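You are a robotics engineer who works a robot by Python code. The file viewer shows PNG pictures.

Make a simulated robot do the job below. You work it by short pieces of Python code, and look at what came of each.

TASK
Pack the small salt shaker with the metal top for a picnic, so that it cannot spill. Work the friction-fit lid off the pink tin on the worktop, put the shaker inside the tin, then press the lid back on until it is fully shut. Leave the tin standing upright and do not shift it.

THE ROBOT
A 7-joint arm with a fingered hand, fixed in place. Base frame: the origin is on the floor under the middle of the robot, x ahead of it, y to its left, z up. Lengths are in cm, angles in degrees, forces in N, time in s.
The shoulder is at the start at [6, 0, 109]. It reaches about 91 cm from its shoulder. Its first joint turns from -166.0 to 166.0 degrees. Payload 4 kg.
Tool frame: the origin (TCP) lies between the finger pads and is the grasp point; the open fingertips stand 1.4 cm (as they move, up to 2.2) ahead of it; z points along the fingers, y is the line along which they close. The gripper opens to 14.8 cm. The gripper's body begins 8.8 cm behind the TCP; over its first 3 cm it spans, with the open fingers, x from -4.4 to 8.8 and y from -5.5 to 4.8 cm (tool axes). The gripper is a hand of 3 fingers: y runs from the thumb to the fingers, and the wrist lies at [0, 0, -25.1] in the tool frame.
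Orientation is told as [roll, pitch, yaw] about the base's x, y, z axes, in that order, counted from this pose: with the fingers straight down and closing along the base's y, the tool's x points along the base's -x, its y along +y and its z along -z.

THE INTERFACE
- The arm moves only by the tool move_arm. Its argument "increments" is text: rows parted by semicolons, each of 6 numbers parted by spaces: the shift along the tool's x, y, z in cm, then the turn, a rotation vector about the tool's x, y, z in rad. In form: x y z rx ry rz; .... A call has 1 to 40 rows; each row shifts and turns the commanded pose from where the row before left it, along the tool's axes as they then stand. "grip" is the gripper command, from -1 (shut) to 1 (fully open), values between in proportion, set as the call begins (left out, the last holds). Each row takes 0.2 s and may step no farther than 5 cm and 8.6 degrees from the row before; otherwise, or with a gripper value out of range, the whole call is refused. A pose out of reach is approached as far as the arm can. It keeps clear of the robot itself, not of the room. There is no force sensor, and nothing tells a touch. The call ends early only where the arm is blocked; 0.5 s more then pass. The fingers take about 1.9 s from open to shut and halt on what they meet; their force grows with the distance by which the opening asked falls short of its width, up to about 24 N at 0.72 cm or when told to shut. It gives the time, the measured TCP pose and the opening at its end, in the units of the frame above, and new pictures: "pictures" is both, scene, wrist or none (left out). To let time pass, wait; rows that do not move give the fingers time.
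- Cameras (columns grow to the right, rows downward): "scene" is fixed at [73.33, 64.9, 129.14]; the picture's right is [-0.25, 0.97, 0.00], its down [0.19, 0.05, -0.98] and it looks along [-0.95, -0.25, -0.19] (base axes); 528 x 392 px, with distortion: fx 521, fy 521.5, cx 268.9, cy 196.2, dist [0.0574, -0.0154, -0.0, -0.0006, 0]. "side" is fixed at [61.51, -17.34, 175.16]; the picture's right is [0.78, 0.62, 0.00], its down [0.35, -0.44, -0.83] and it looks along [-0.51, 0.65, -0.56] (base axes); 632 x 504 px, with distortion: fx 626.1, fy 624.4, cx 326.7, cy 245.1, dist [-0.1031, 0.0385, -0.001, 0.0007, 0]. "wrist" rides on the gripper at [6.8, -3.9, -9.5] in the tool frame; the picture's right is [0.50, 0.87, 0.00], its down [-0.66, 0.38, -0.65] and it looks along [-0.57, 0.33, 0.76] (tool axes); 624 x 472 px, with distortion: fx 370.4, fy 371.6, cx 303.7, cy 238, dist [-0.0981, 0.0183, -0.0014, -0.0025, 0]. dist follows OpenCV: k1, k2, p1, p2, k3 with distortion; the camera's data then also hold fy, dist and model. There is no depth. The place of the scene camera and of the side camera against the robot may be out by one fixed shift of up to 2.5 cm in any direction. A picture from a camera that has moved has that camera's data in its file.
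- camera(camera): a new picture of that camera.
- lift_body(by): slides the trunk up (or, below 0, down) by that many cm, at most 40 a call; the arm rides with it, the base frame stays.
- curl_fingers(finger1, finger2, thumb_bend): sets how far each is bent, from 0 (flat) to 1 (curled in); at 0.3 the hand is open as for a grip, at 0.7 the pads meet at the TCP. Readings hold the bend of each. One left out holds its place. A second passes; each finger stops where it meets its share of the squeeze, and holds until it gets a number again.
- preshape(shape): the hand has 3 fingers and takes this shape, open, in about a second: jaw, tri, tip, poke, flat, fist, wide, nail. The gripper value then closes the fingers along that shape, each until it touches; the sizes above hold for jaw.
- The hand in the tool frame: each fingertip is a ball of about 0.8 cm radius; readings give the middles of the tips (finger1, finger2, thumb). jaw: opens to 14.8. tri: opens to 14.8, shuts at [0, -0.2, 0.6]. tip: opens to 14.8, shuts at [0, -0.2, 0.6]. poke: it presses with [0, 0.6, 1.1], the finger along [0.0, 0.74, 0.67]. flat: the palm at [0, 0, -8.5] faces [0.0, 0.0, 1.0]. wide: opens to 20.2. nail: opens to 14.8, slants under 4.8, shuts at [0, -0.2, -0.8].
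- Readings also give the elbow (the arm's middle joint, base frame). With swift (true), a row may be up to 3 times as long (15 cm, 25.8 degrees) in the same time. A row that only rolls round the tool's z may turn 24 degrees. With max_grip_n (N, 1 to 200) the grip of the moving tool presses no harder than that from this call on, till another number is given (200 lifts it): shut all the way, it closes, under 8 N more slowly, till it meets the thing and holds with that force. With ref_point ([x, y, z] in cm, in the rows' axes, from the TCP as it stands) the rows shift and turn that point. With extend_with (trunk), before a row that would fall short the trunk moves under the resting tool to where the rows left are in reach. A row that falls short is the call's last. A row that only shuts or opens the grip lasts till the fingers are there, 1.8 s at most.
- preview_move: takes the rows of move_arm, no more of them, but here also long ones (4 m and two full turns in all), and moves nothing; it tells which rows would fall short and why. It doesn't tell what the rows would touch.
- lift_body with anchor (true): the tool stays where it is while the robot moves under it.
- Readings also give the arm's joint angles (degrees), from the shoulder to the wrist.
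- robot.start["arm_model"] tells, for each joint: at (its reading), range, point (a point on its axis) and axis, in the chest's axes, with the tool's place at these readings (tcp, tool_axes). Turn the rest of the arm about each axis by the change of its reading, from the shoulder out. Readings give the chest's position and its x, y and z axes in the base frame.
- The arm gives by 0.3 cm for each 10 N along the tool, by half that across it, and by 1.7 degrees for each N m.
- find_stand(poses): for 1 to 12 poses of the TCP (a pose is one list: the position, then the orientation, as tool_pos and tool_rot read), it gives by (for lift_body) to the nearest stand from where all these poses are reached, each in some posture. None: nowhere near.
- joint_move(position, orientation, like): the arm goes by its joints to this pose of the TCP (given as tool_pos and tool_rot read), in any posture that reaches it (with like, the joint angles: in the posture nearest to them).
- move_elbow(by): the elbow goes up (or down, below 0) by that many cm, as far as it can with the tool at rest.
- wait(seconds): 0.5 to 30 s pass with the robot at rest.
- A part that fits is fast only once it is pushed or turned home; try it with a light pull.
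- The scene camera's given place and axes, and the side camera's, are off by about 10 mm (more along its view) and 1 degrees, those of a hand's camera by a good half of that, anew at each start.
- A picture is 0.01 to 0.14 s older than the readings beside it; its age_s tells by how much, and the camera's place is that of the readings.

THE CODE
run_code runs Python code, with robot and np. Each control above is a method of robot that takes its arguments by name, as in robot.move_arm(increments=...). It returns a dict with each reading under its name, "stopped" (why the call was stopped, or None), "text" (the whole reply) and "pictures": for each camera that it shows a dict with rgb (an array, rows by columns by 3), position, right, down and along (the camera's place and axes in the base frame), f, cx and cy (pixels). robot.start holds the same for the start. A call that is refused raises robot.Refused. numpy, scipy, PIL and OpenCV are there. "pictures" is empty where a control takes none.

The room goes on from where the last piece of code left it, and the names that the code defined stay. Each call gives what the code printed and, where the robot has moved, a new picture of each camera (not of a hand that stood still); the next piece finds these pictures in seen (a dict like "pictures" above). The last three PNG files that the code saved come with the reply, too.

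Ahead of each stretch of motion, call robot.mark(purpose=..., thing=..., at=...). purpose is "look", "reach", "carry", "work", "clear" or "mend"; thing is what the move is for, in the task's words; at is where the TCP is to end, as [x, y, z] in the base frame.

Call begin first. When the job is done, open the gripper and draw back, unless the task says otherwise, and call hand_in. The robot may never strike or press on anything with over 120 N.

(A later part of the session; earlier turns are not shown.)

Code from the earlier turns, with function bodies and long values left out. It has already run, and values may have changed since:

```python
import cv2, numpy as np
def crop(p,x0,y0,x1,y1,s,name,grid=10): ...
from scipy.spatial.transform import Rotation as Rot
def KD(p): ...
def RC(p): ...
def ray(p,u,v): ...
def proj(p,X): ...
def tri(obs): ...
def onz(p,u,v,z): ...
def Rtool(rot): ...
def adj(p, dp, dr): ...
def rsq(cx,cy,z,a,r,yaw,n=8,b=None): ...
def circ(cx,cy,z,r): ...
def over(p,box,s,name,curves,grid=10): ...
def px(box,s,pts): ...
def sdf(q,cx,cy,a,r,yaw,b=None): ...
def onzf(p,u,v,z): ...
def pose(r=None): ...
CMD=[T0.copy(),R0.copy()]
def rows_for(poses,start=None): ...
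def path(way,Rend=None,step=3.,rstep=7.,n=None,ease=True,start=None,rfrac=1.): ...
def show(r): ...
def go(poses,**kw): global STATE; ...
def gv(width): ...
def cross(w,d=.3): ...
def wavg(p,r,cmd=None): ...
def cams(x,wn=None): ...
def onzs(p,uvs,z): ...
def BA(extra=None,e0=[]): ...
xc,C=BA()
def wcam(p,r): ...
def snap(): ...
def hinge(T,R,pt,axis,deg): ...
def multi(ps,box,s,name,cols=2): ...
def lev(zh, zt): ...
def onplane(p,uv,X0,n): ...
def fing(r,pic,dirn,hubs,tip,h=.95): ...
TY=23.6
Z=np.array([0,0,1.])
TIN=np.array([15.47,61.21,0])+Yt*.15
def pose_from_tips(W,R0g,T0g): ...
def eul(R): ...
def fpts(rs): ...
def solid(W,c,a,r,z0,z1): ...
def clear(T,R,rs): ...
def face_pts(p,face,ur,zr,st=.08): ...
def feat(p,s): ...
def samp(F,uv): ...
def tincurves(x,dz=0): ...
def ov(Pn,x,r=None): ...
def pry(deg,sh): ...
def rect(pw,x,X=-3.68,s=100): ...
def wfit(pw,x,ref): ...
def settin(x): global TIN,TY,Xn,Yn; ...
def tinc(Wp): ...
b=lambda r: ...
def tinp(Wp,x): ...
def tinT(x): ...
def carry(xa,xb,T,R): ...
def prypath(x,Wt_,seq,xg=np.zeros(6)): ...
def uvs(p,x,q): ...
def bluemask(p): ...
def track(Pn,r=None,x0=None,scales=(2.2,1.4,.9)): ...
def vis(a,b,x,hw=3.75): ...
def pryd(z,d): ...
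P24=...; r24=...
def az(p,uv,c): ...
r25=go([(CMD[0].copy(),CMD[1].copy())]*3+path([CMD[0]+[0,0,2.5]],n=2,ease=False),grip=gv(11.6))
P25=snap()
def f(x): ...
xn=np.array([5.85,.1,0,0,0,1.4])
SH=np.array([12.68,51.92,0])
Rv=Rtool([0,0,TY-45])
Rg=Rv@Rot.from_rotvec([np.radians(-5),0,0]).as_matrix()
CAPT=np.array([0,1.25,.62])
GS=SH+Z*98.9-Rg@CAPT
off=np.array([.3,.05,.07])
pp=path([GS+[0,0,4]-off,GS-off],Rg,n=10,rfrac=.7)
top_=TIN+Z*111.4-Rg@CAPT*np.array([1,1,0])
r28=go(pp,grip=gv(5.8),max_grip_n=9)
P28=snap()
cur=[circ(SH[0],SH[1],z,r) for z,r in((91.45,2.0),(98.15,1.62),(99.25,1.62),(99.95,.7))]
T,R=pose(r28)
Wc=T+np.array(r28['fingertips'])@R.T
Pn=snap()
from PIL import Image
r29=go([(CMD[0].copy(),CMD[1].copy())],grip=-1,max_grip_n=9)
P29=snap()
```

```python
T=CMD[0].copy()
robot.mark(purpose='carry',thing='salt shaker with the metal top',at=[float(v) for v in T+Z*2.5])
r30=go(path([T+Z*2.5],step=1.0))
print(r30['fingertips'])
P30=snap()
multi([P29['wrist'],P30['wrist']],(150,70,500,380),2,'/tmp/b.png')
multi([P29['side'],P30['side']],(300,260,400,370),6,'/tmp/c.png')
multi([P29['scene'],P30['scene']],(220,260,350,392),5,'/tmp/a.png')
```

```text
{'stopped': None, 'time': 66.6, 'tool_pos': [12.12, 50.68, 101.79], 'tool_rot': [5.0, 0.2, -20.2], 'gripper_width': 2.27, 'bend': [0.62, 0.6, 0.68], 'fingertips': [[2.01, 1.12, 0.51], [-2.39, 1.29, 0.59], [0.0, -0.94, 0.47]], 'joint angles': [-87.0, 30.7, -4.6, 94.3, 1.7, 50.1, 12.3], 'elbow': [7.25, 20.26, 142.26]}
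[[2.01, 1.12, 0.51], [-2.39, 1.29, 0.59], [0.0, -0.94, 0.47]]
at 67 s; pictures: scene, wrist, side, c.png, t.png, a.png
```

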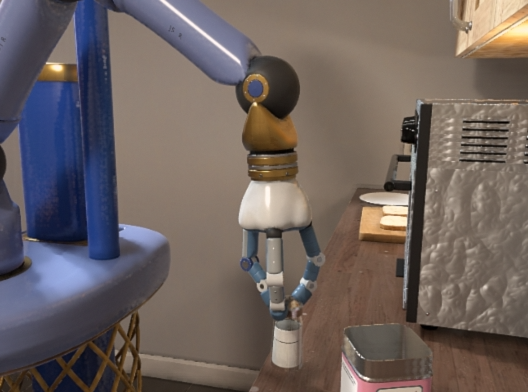

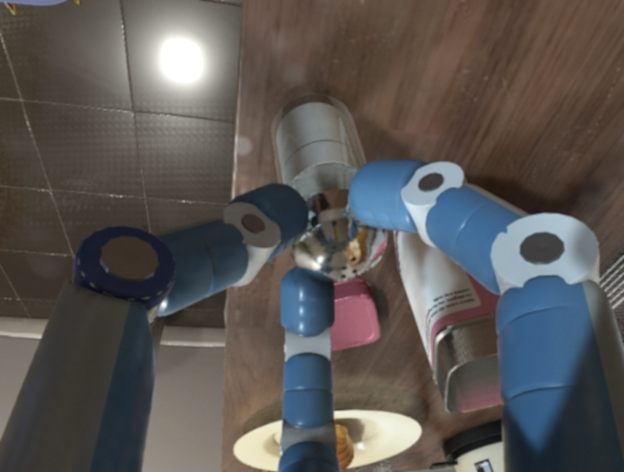

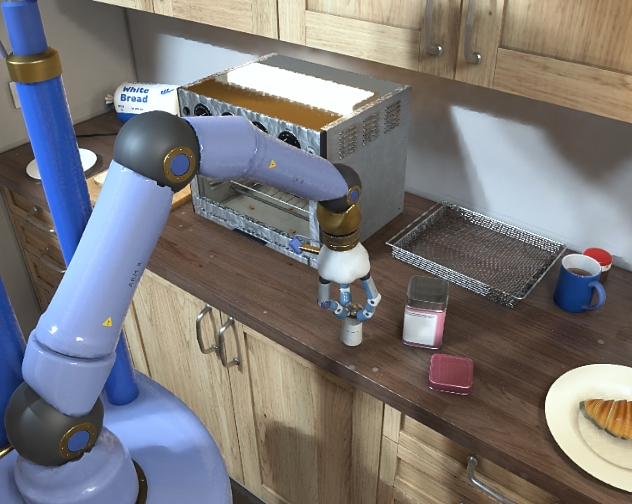

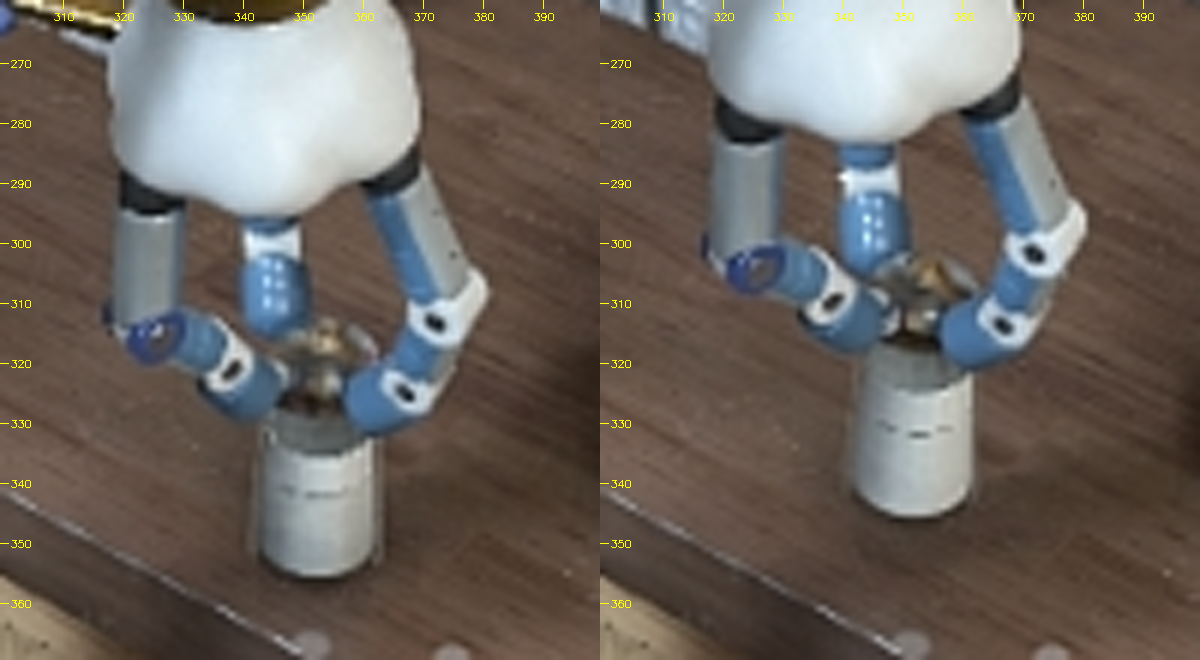

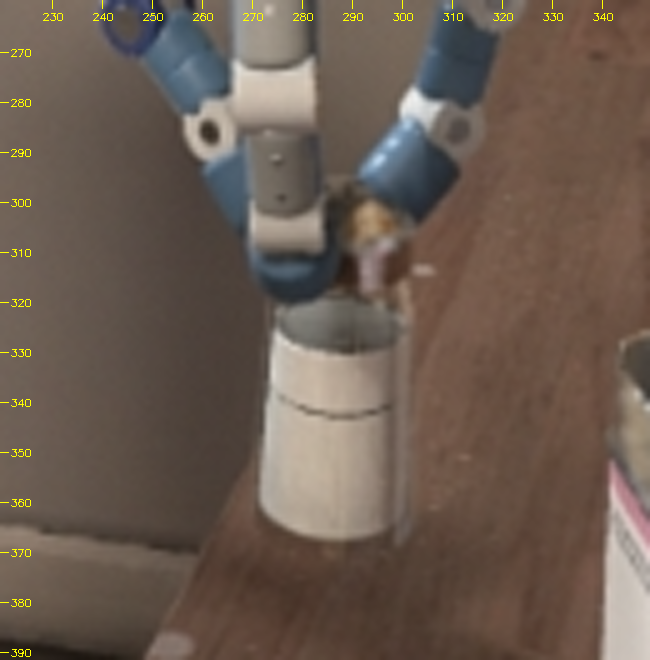

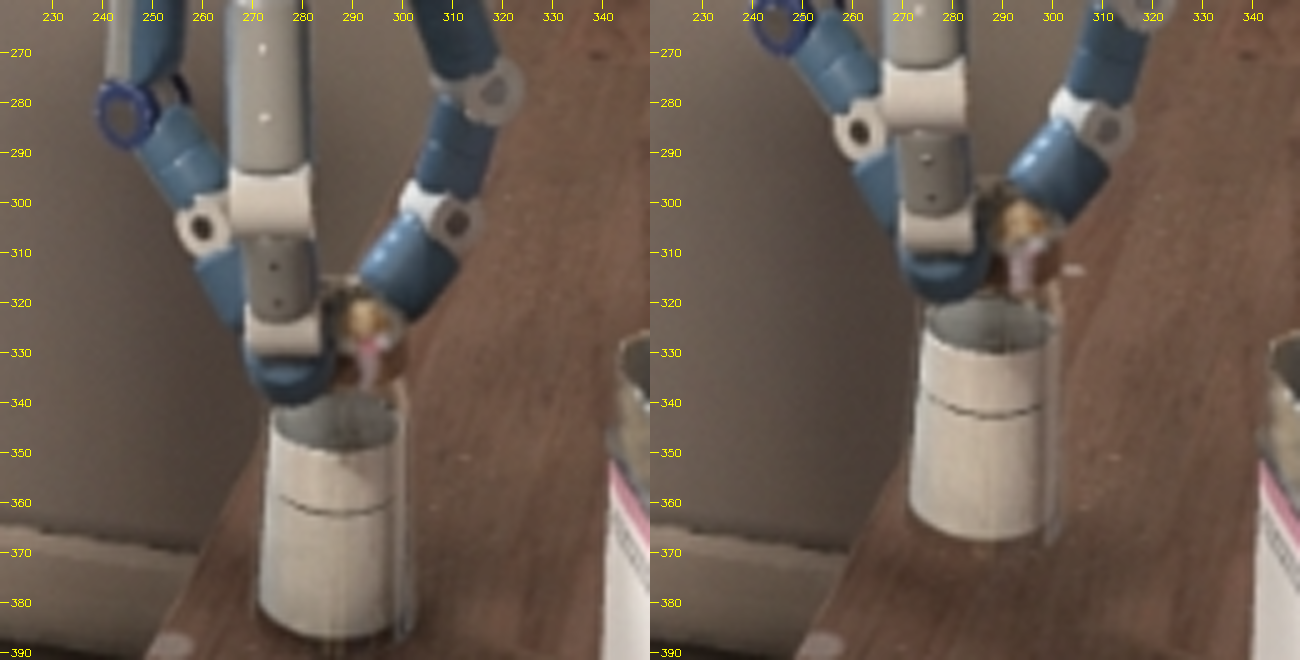

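```python
OFF=np.array([.25,.05,.03])
CAPT=np.array([-.17,1.3,.62])
for zt in (111.6,112.,112.4):
    top_=TIN+Z*zt-Rg@CAPT*[1,1,0]-OFF
    T=CMD[0]
    way=[T+Z*(zt+.3-T[2])+(top_-T)*[.15,.15,0],top_]
    ps=path(way,step=3.)
    pv=robot.preview_move(increments=rows_for(ps))
    print(zt,top_,len(ps),pv['text'][:400])
    print([ (round(float(np.linalg.norm((p+Rg@CAPT-TIN)[:2])),1),round(float(p[2]-99.37+91.05),1)) for p,_ in ps])
```

```text
111.6 [ 19.91858281  62.38633976 111.57      ] 10 every row is in reach
fingertips at the last pose, as now bent (base frame): [[18.7, 64.2, 111.3], [22.9, 62.9, 111.2], [19.9, 61.5, 111.1]]
[(14.2, 94.5), (13.8, 96.2), (13.3, 98.4), (12.4, 100.9), (10.5, 102.8), (7.8, 103.4), (5.2, 103.4), (2.9, 103.3), (1.2, 103.3), (0.3, 103.2)]
112.0 [ 19.91858281  62.38633976 111.97      ] 10 every row is in reach
fingertips at the last pose, as now bent (base frame): [[18.7, 64.2, 111.7], [22.9, 62.9, 111.6], [19.9, 61.5, 111.5]]
[(14.2, 94.5), (13.8, 96.3), (13.4, 98.5), (12.5, 101.0), (10.6, 103.0), (7.9, 103.8), (5.3, 103.8), (3.0, 103.7), (1.2, 103.7), (0.3, 103.6)]
112.4 [ 19.91858281  62.38633976 112.37      ] 10 every row is in reach
fingertips at the last pose, as now bent (base frame): [[18.7, 64.2, 112.1], [22.9, 62.9, 112.0], [19.9, 61.5, 111.9]]
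[(14.2, 94.6), (13.8, 96.3), (13.4, 98.6), (12.6, 101.1), (10.7, 103.3), (8.0, 104.2), (5.4, 104.2), (3.0, 104.1), (1.3, 104.1), (0.3, 104.0)]
at 67 s; pictures: scene, wrist, side
```

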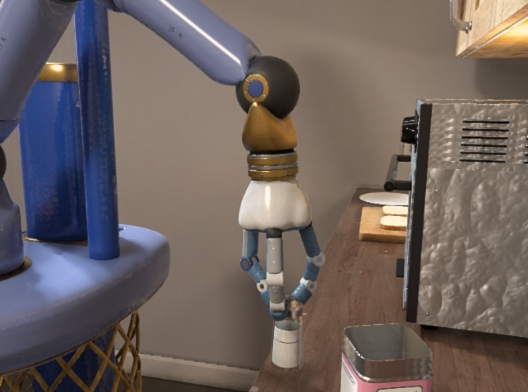

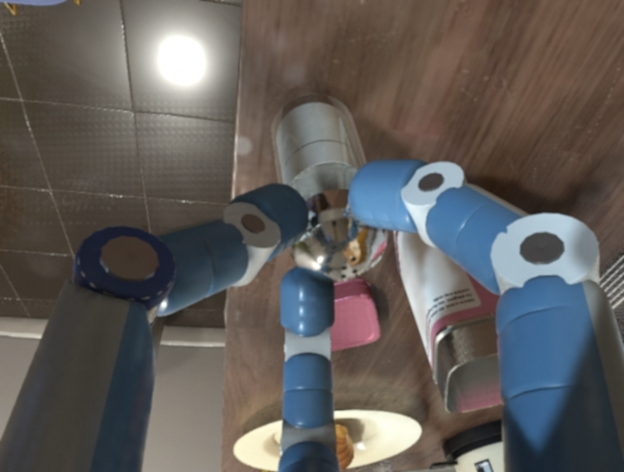

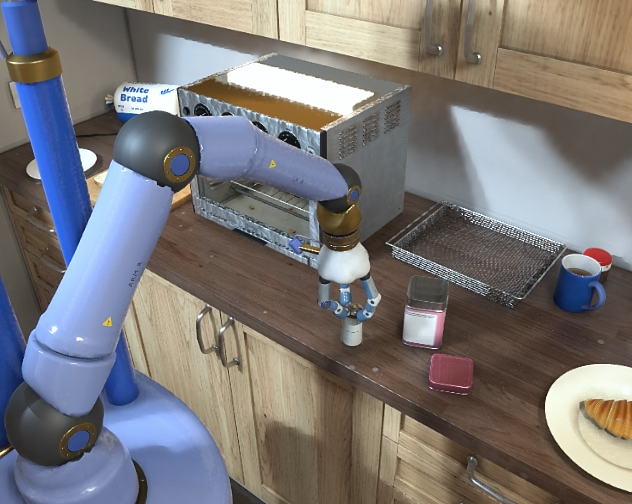

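```python
zt=112.3
top_=TIN+Z*zt-Rg@CAPT*[1,1,0]-OFF
T=CMD[0]
ps=path([T+Z*(zt+.3-T[2])+(top_-T)*[.15,.15,0],top_],n=14)
robot.mark(purpose='carry',thing='salt shaker with the metal top',at=[float(v) for v in top_])
r31=go(ps)
P31=snap()
sc=dict(C['sc0'],rgb=P31['scene']['rgb']);sd=dict(C['sd0'],rgb=P31['side']['rgb']);w=wcam(P31['wrist'],r31)
Tm,Rm=pose(r31);cap=Tm+Rm@CAPT;print(cap,TIN)
zb=91.43+(Tm[2]-99.37)-.15
cur=[rsq(TIN[0],TIN[1],102.65,3.55,1.2,TY),circ(cap[0],cap[1],zb,2.0),rsq(TIN[0],TIN[1],91.5,3.63,1.2,TY)]
over(sc,(320,230,460,392),6,'/tmp/a.png',cur)
over(sd,(380,225,480,360),7,'/tmp/b.png',cur)
over(w,(200,30,460,330),3,'/tmp/c.png',cur)
```

```text
{'stopped': None, 'time': 69.8, 'tool_pos': [20.19, 62.39, 112.07], 'tool_rot': [4.9, 0.2, -20.2], 'gripper_width': 2.29, 'bend': [0.62, 0.6, 0.68], 'fingertips': [[2.01, 1.12, 0.51], [-2.39, 1.29, 0.59], [-0.02, -0.88, 0.51]], 'joint angles': [-78.3, 55.7, -3.3, 30.1, 2.3, 89.3, 6.7], 'elbow': [12.25, 29.22, 131.25]}
[ 20.81341652  63.5971936  111.56271759] [20.7897464  63.64592594  0.        ]
at 70 s; pictures: scene, wrist, side, a.png, b.png, c.png
```

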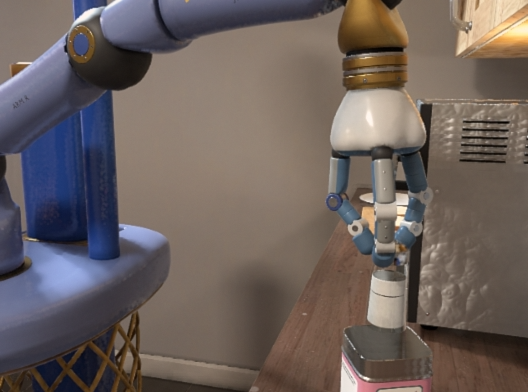

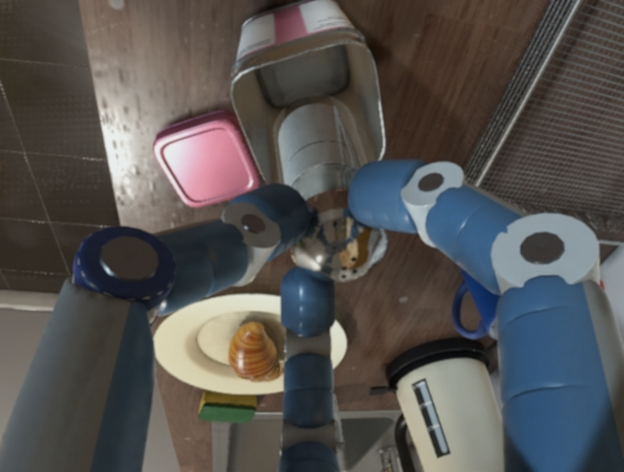

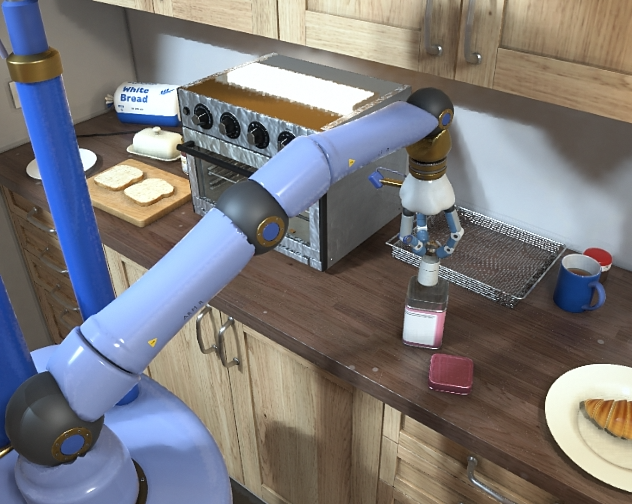

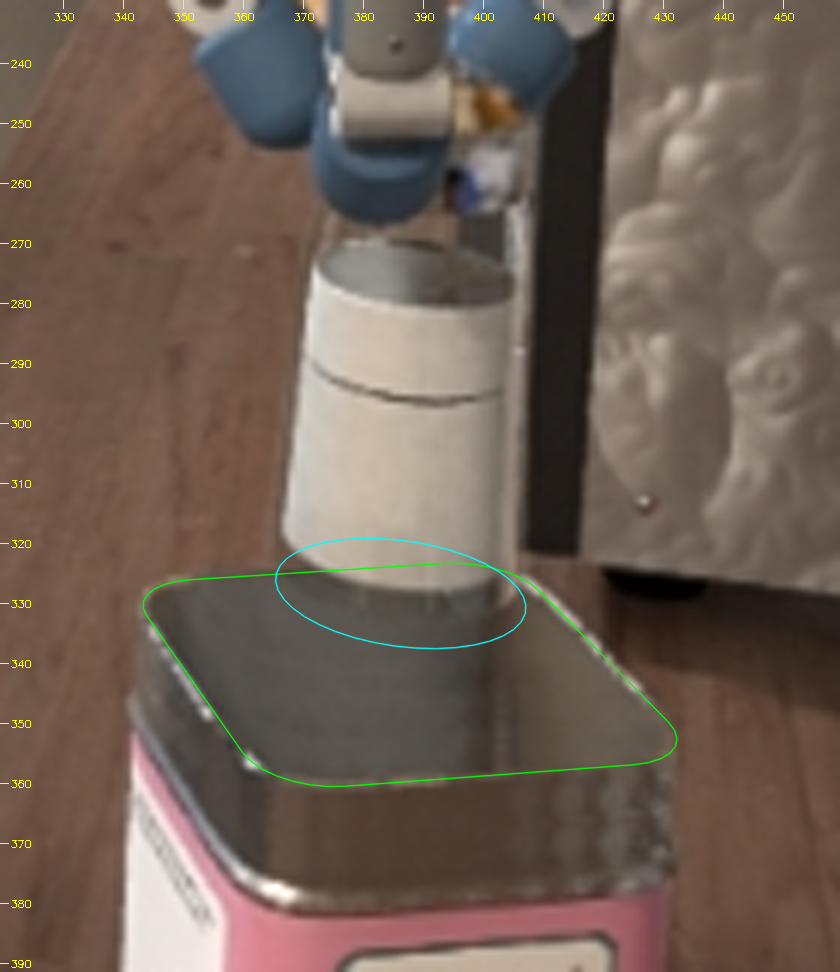

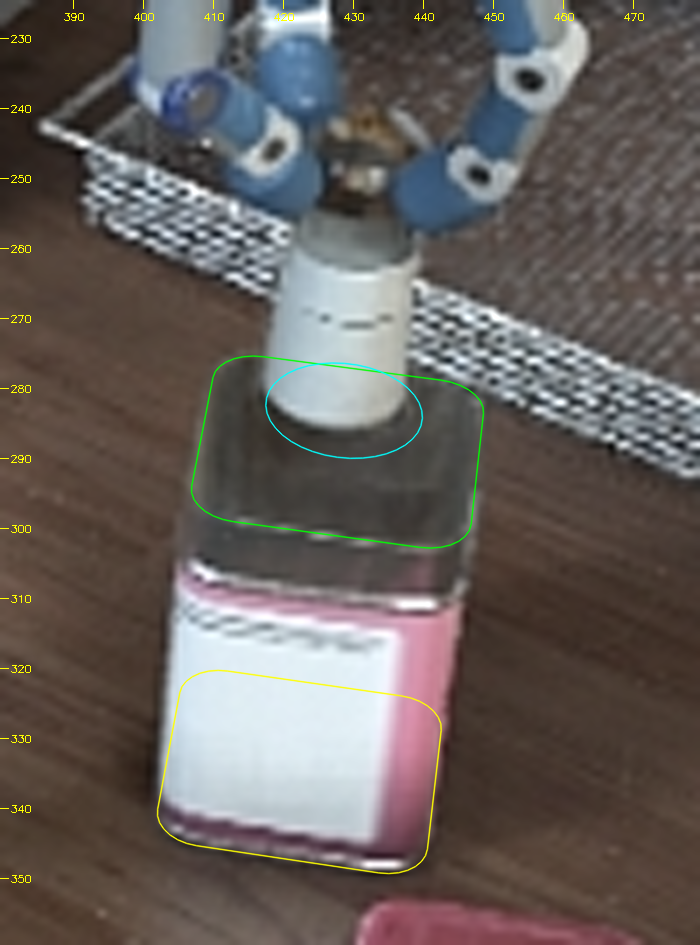

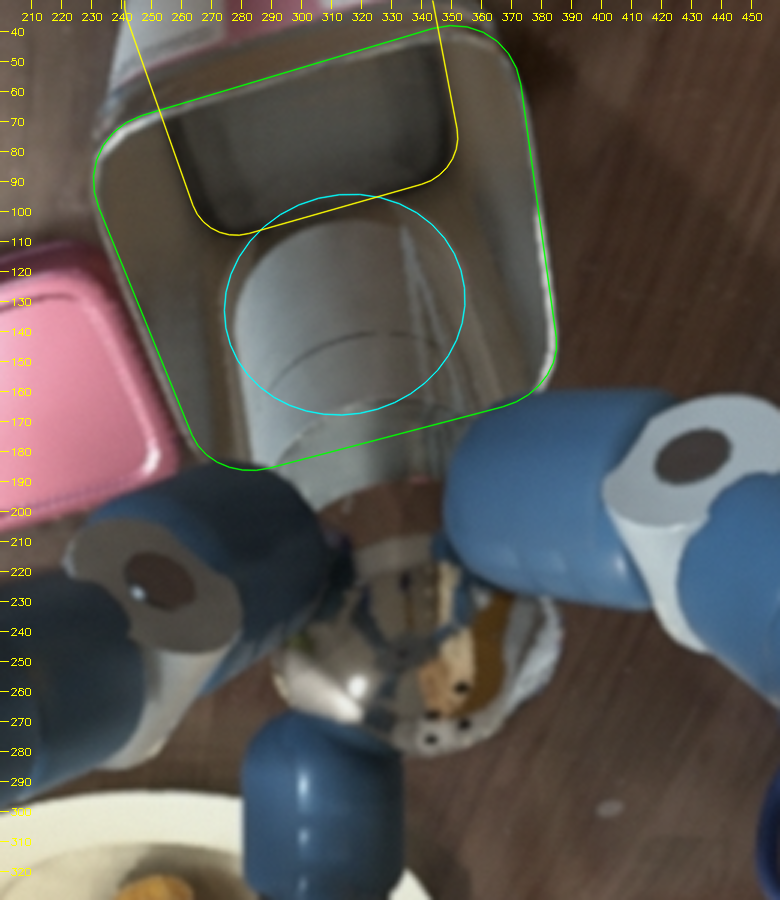

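```python
ft=np.array(r31['fingertips']);rs=np.linalg.norm(ft[:,:2],axis=1);print(rs)
Q=fpts(list(rs))
for q in Q: print(q[::max(1,len(q)//8)].round(2))
def rimclear(T,R,rs,zr=102.45,a=3.4,rc=1.1,rad=.85):
    o=[]
    for q in fpts(list(rs)):
        W=T+q@R.T
        s=sdf(W,TIN[0],TIN[1],a+.07,rc,TY)
        d=np.hypot(np.maximum(np.abs(s)-.07,0),np.maximum(W[:,2]-zr,0))
        o.append(d.min()-rad)
    return np.round(o,2)
for z in (103,102.5,102.2,102,101.8,101.6,101.4,101.2):
    print(z,[ (dy,rimclear(np.r_[Tm[:2],z]+Rm[:,1]*[1,1,0]*dy,Rm,rs).tolist()) for dy in (0,-.3,-.6,-.9)])
```

```text
[2.30097805 2.71591605 0.88022724]
[[ 1.99  1.15  0.58]
 [ 2.22  1.28  0.12]
 [ 2.45  1.41 -0.33]
 [ 2.67  1.54 -0.79]
 [ 2.9   1.68 -1.24]
 [ 3.13  1.81 -1.7 ]
 [ 3.38  1.95 -2.36]
 [ 3.64  2.1  -3.02]
 [ 3.89  2.25 -3.68]
 [ 4.15  2.39 -4.34]
 [ 4.4   2.54 -5.  ]
 [ 4.21  2.43 -5.86]
 [ 4.03  2.32 -6.72]
 [ 3.84  2.22 -7.58]
 [ 3.65  2.11 -8.44]]
[[-2.35  1.36  0.58]
 [-2.57  1.48  0.12]
 [-2.79  1.61 -0.33]
 [-3.01  1.74 -0.79]
 [-3.23  1.86 -1.24]
 [-3.45  1.99 -1.7 ]
 [-3.68  2.12 -2.36]
 [-3.9   2.25 -3.02]
 [-4.13  2.39 -3.68]
 [-4.36  2.52 -4.34]
 [-4.59  2.65 -5.  ]
 [-4.36  2.52 -5.86]
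 [-4.14  2.39 -6.72]
 [-3.91  2.26 -7.58]
 [-3.69  2.13 -8.44]]
[[ 0.   -0.88  0.58]
 [ 0.   -1.1   0.08]
 [ 0.   -1.32 -0.41]
 [ 0.   -1.53 -0.91]
 [ 0.   -1.75 -1.4 ]
 [ 0.   -1.97 -1.9 ]
 [ 0.   -2.51 -2.52]
 [ 0.   -3.04 -3.14]
 [ 0.   -3.58 -3.76]
 [ 0.   -4.12 -4.38]
 [ 0.   -4.65 -5.  ]
 [ 0.   -4.52 -5.86]
 [ 0.   -4.39 -6.72]
 [ 0.   -4.26 -7.58]
 [ 0.   -4.13 -8.44]]
103 [(0, [0.91, 0.85, 0.75]), (-0.3, [0.71, 0.77, 0.54]), (-0.6, [0.5, 0.57, 0.34]), (-0.9, [0.29, 0.36, 0.14])]
102.5 [(0, [0.81, 0.63, 0.56]), (-0.3, [0.61, 0.67, 0.36]), (-0.6, [0.4, 0.47, 0.16]), (-0.9, [0.19, 0.26, -0.05])]
102.2 [(0, [0.66, 0.5, 0.45]), (-0.3, [0.54, 0.6, 0.26]), (-0.6, [0.33, 0.39, 0.07]), (-0.9, [0.12, 0.18, -0.14])]
102 [(0, [0.58, 0.41, 0.38]), (-0.3, [0.51, 0.57, 0.18]), (-0.6, [0.31, 0.37, -0.03]), (-0.9, [0.09, 0.16, -0.28])]
101.8 [(0, [0.5, 0.35, 0.32]), (-0.3, [0.45, 0.52, 0.13]), (-0.6, [0.25, 0.31, -0.09]), (-0.9, [0.04, 0.11, -0.36])]
101.6 [(0, [0.4, 0.24, 0.23]), (-0.3, [0.43, 0.43, 0.03]), (-0.6, [0.22, 0.28, -0.2]), (-0.9, [0.0, 0.07, -0.39])]
101.4 [(0, [0.33, 0.16, 0.17]), (-0.3, [0.38, 0.36, -0.04]), (-0.6, [0.18, 0.24, -0.3]), (-0.9, [-0.02, 0.04, -0.55])]
101.2 [(0, [0.24, 0.1, 0.1]), (-0.3, [0.34, 0.27, -0.12]), (-0.6, [0.13, 0.19, -0.34]), (-0.9, [-0.08, -0.02, -0.63])]
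at 70 s; pictures: none, as the robot has not moved
```

```python
Wq=[Tm+Z*.22+q@Rm.T for q in Q]
over(sc,(320,140,450,290),7,'/tmp/a.png',Wq)
over(sd,(390,195,475,275),11,'/tmp/b.png',Wq)
over(w,(60,140,624,472),2,'/tmp/c.png',Wq)
```

```text
at 70 s; pictures: a.png, b.png, c.png
```

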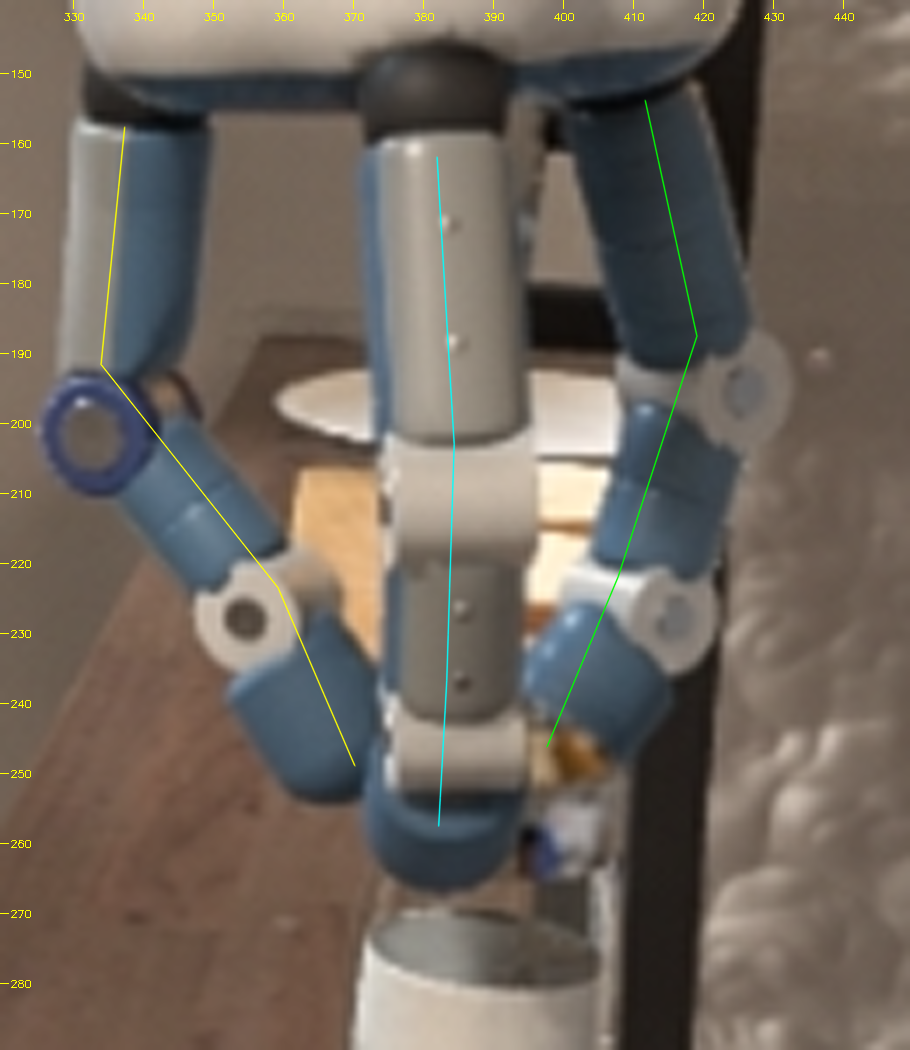

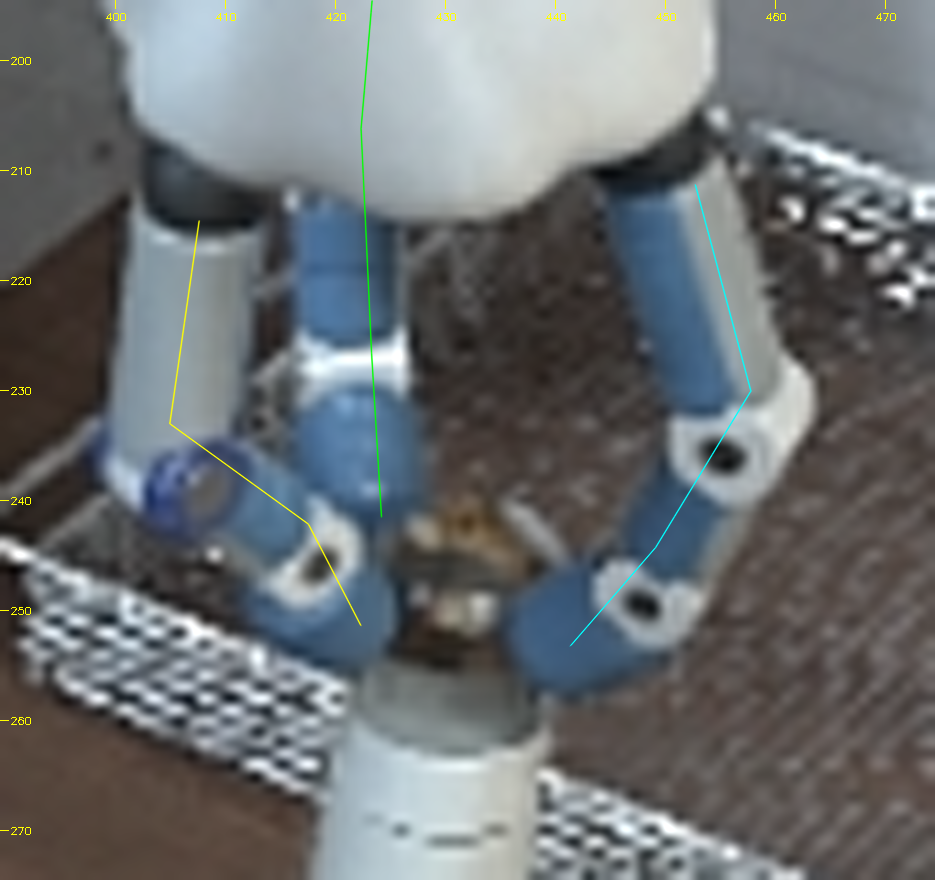

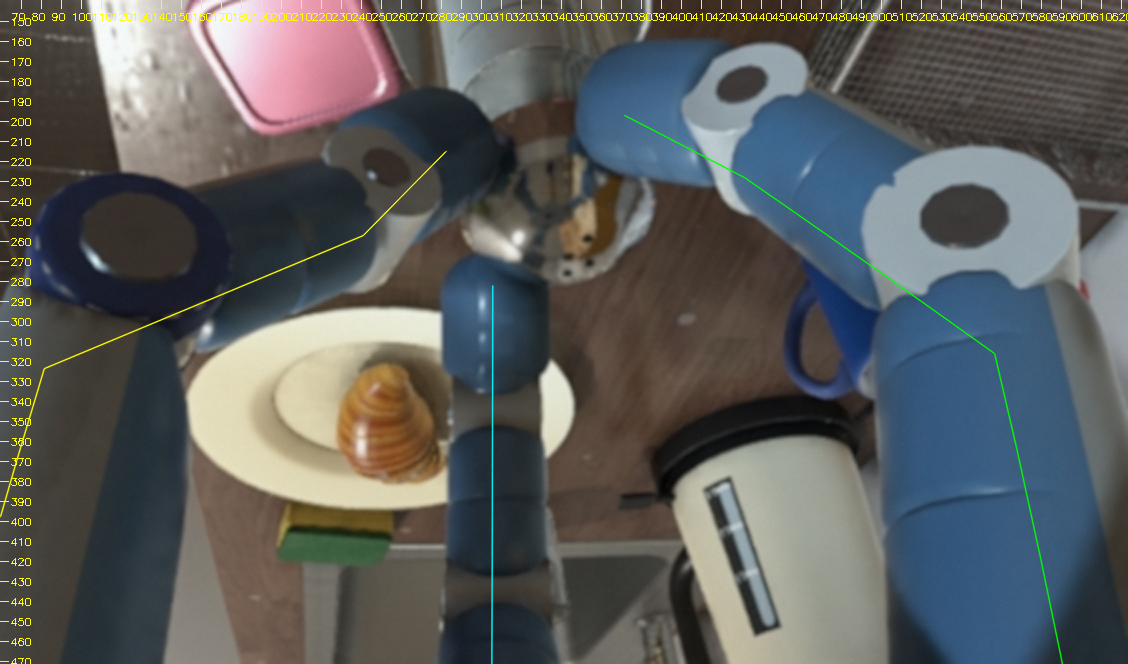

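```python
tgt=np.r_[CMD[0][:2],102.35]+Rm[:,1]*[1,1,0]*(-.05)
robot.mark(purpose='carry',thing='salt shaker with the metal top',at=[float(v) for v in tgt])
r32=go(path([tgt],n=10))
P32=snap()
sc=dict(C['sc0'],rgb=P32['scene']['rgb']);sd=dict(C['sd0'],rgb=P32['side']['rgb']);w=wcam(P32['wrist'],r32)
Tm,Rm=pose(r32);cap=Tm+Rm@CAPT;print(cap,TIN)
rs=np.linalg.norm(np.array(r32['fingertips'])[:,:2],axis=1);print(rimclear(Tm,Rm,rs))
cur=[rsq(TIN[0],TIN[1],102.65,3.55,1.2,TY)]
over(sc,(320,270,460,392),7,'/tmp/a.png',cur)
over(sd,(385,250,470,360),8,'/tmp/b.png',cur)
over(w,(150,40,520,400),3,'/tmp/c.png',cur)
```

```text
{'stopped': None, 'time': 72.4, 'tool_pos': [20.22, 62.36, 102.34], 'tool_rot': [5.0, 0.1, -20.2], 'gripper_width': 2.32, 'bend': [0.62, 0.6, 0.68], 'fingertips': [[2.01, 1.12, 0.51], [-2.39, 1.35, 0.51], [0.04, -0.96, 0.47]], 'joint angles': [-78.6, 54.5, -2.8, 49.8, 1.9, 70.7, 6.6], 'elbow': [11.83, 28.84, 131.77]}
[ 20.84455571  63.56771458 101.83536582] [20.7897464  63.64592594  0.        ]
[0.76 0.55 0.47]
at 72 s; pictures: scene, wrist, side, a.png, b.png, c.png
```

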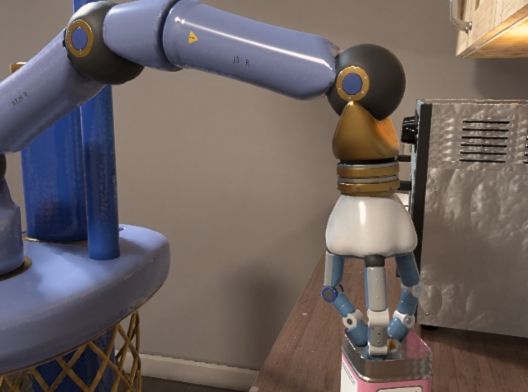

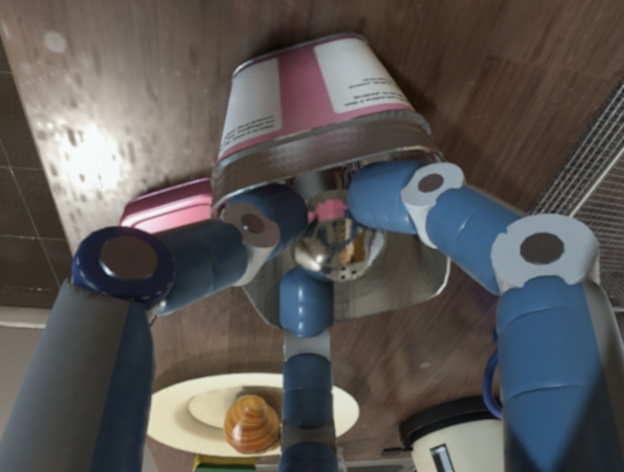

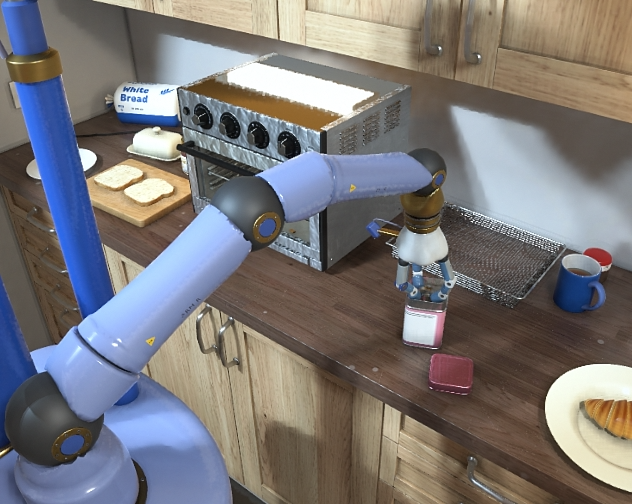

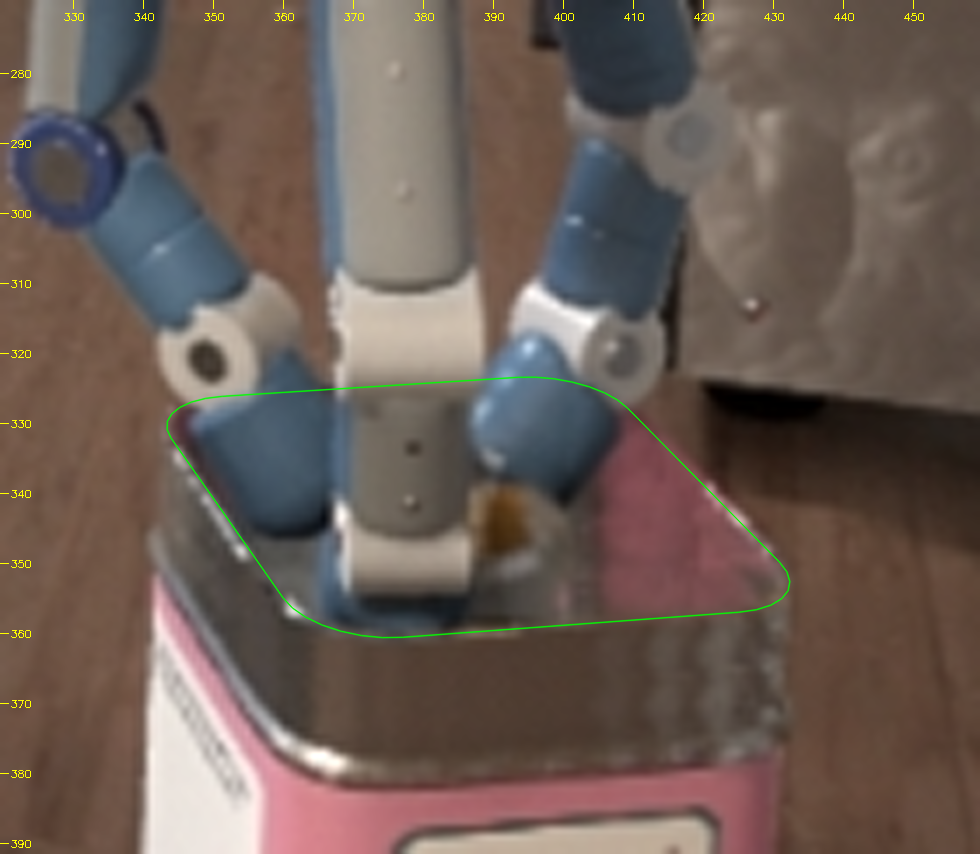

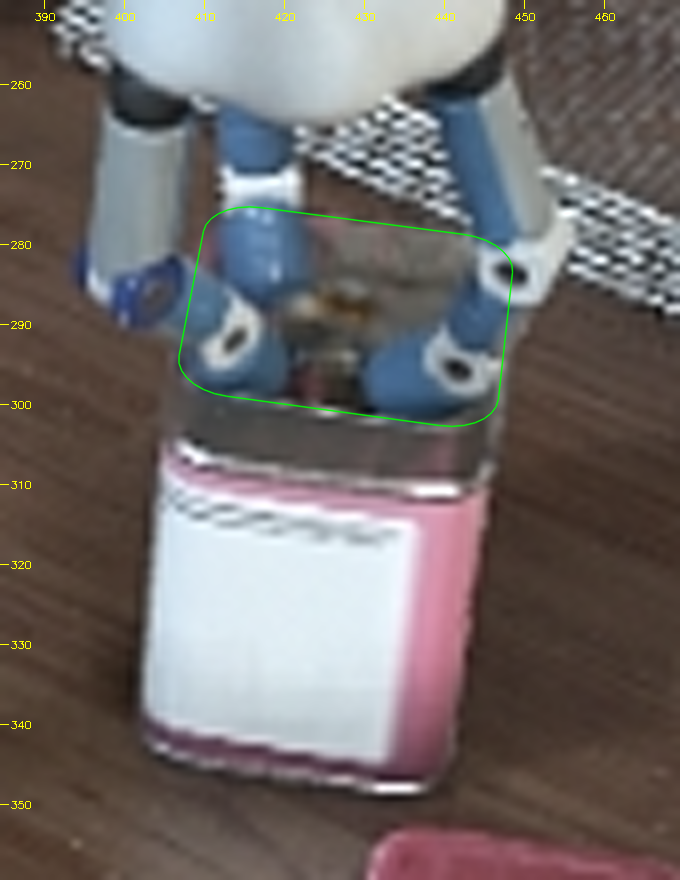

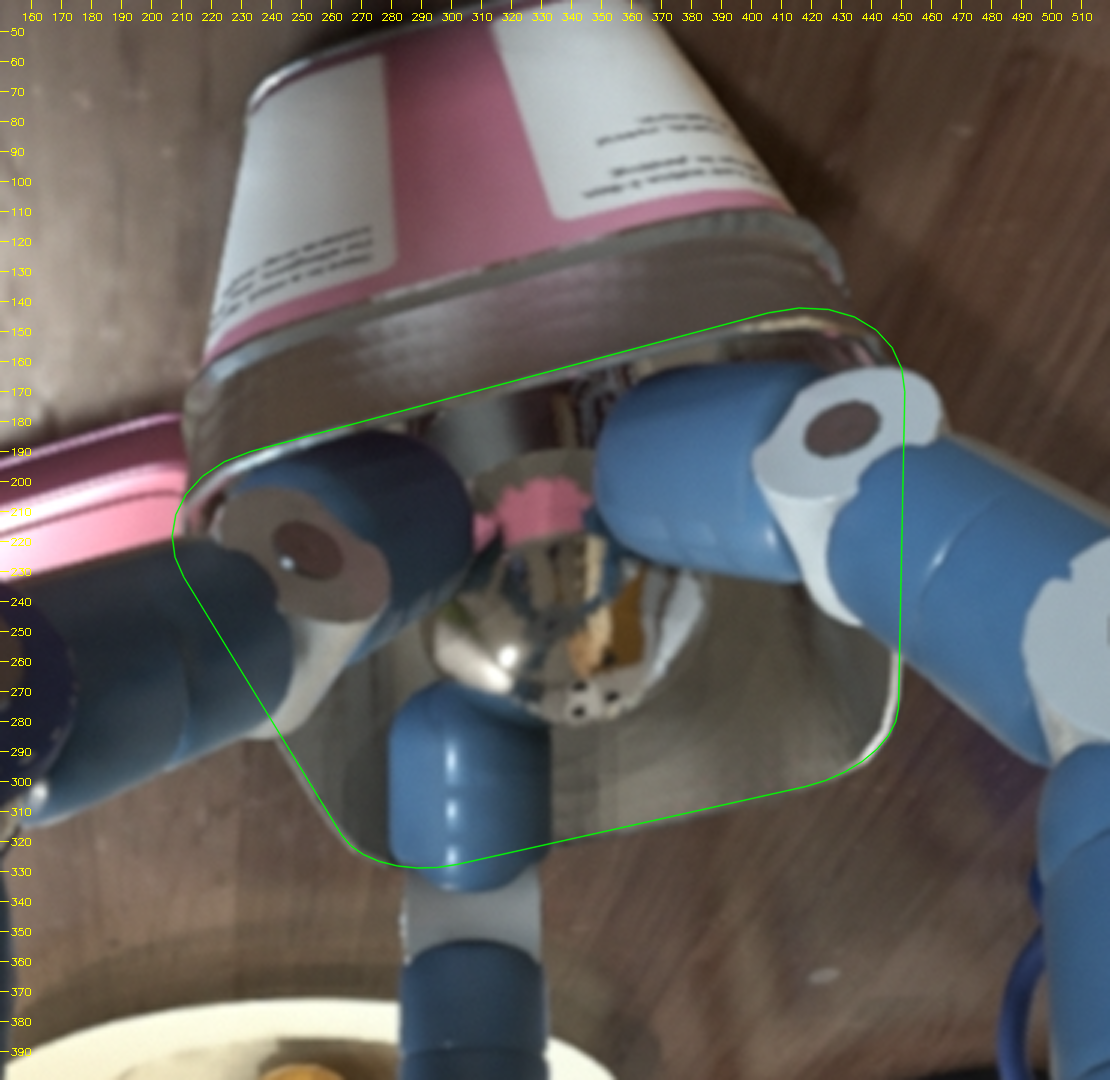

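```python
rs2=rs+[.33,.30,.2]
for z in (102.1,101.9,101.7,101.5):
    best=max(((rimclear(np.r_[Tm[:2],z]+(Rm[:,0]*dx+Rm[:,1]*dy)*[1,1,0],Rm,rs2).min(),dx,dy) for dx in np.arange(-.3,.41,.05) for dy in np.arange(-.3,.31,.05)))
    print(z,np.round(best,2),rimclear(np.r_[Tm[:2],z],Rm,rs2))
print(r32['bend'],rs,rs2,.3+(8.2-rs)/18.3,.3+(8.2-rs2)/18.3)
```

```text
102.1 [0.21 0.15 0.15] [0.39 0.21 0.24]
101.9 [0.14 0.15 0.1 ] [0.31 0.11 0.18]
101.7 [0.08 0.15 0.1 ] [0.24 0.04 0.11]
101.5 [-0.01  0.1   0.05] [ 0.14 -0.04  0.02]
[0.62, 0.6, 0.68] [2.30097805 2.74492259 0.96083297] [2.63097805 3.04492259 1.16083297] [0.62235093 0.59809166 0.6955829 ] [0.60431814 0.58169822 0.68465394]
at 72 s; pictures: none, as the robot has not moved
```

```python
tgt=CMD[0]+(Rm[:,0]*.12+Rm[:,1]*.1)*[1,1,0]-Z*.55
robot.mark(purpose='carry',thing='salt shaker with the metal top',at=[float(v) for v in tgt])
r33=go(path([tgt],n=2))
P33=snap()
robot.mark(purpose='clear',thing='salt shaker with the metal top',at=[float(v) for v in tgt])
r34=robot.curl_fingers(finger1=.604,finger2=.582,thumb_bend=.675);STATE=r34;show(r34)
P34=snap()
multi([P33['wrist'],P34['wrist']],(190,100,480,360),3,'/tmp/b.png')
multi([P33['side'],P34['side']],(385,250,470,360),7,'/tmp/c.png')
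multi([P33['scene'],P34['scene']],(320,280,450,392),5,'/tmp/a.png')
```

```text
{'stopped': None, 'time': 73.1, 'tool_pos': [20.03, 62.44, 101.99], 'tool_rot': [5.2, 0.2, -20.1], 'gripper_width': 2.3, 'bend': [0.62, 0.6, 0.68], 'fingertips': [[2.01, 1.12, 0.51], [-2.39, 1.35, 0.51], [0.04, -0.96, 0.47]], 'joint angles': [-78.6, 54.6, -2.7, 50.2, 1.9, 70.0, 6.6], 'elbow': [12.2, 28.98, 131.6]}
{'stopped': None, 'time': 74.0, 'tool_pos': [20.14, 62.46, 102.2], 'tool_rot': [5.3, 0.2, -20.1], 'gripper_width': 1.92, 'bend': [0.61, 0.59, 0.66], 'fingertips': [[2.29, 1.28, 0.34], [-2.5, 1.34, 0.52], [-0.06, -1.25, 0.54]], 'joint angles': [-78.6, 54.6, -2.8, 50.0, 1.9, 70.3, 6.6], 'elbow': [12.17, 29.42, 131.87]}
at 74 s; pictures: scene, wrist, side, c.png, t.png, a.png
```

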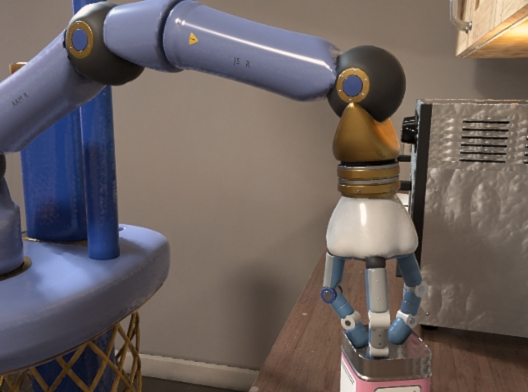

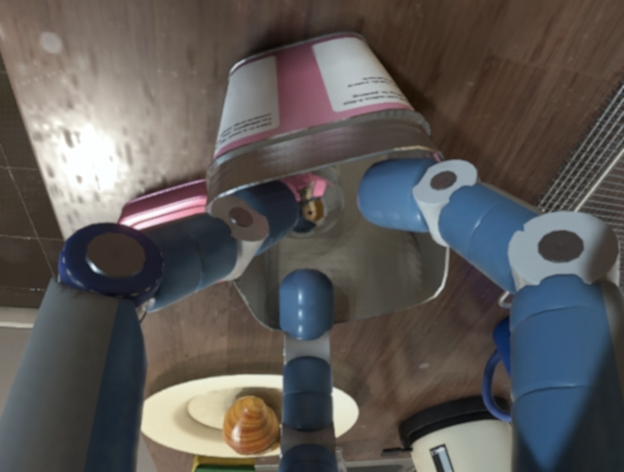

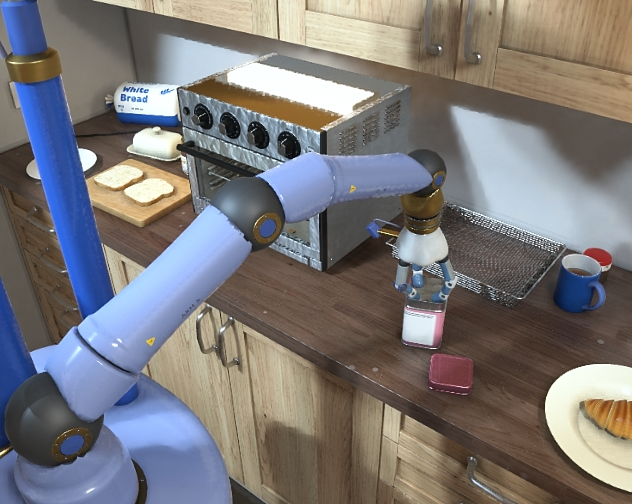

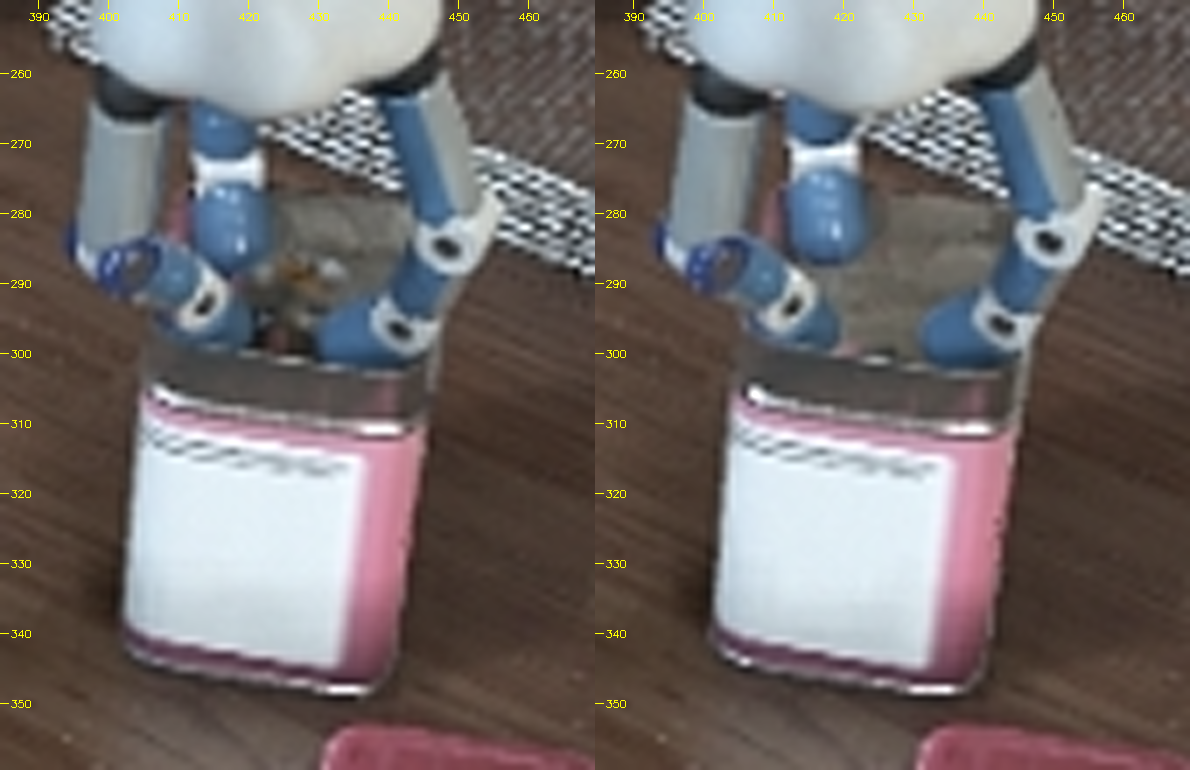

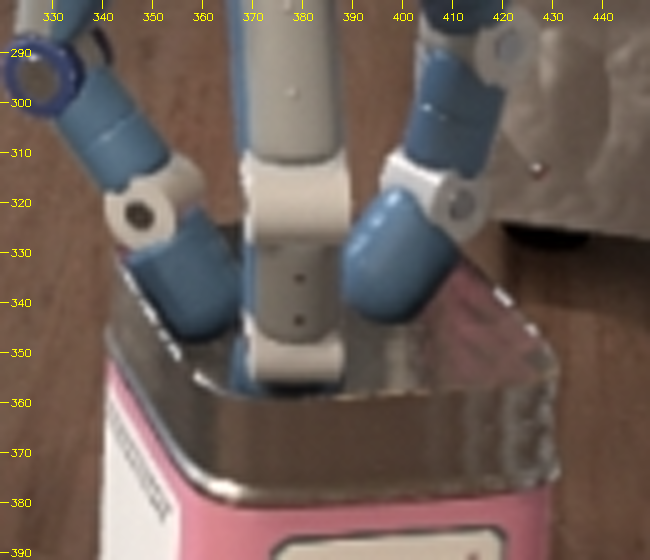

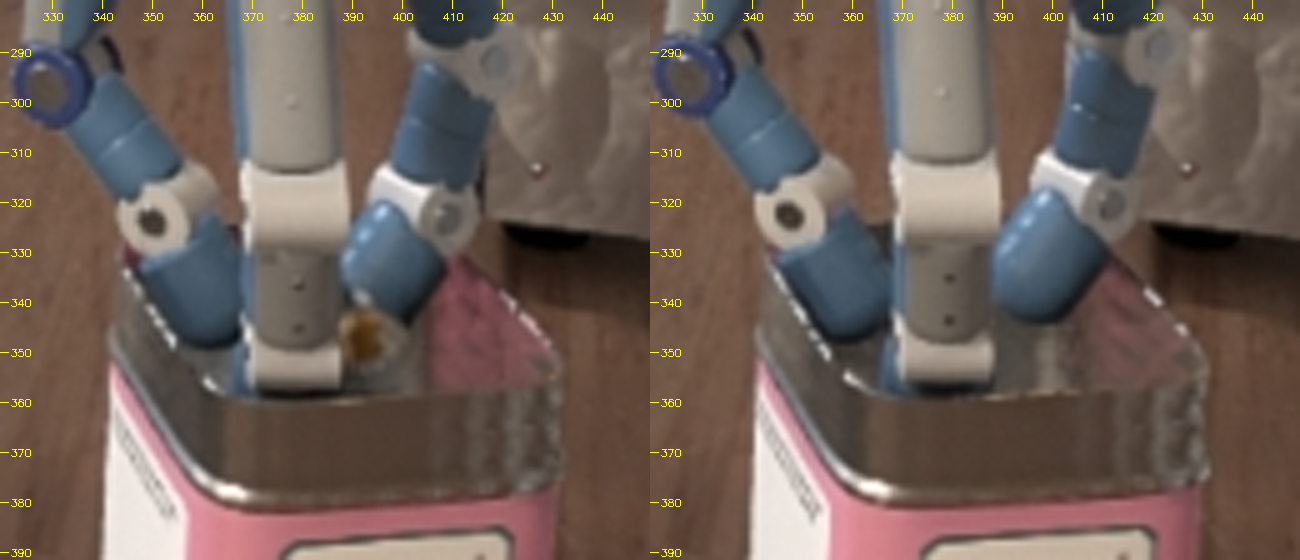

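```python
w31=wcam(P31['wrist'],r31);sd34=dict(C['sd0'],rgb=P34['side']['rgb'])
LC=np.array([30.7,56.8,0]);LY=25.
def lidcur(LC,LY,zb=91.43): return [rsq(LC[0],LC[1],zb+1.62,3.72,1.3,LY),rsq(LC[0],LC[1],zb+.03,3.75,1.3,LY)]
over(w31,(140,95,280,220),8,'/tmp/a.png',lidcur(LC,LY))
over(sd34,(420,345,485,405),14,'/tmp/b.png',lidcur(LC,LY))
over(wcam(P25['wrist'],r25) if 'r25' in globals() else wcam(P24['wrist'],r24),(130,60,520,400),3,'/tmp/c.png',lidcur(LC,LY))
```

```text
at 74 s; pictures: a.png, b.png, c.png
```

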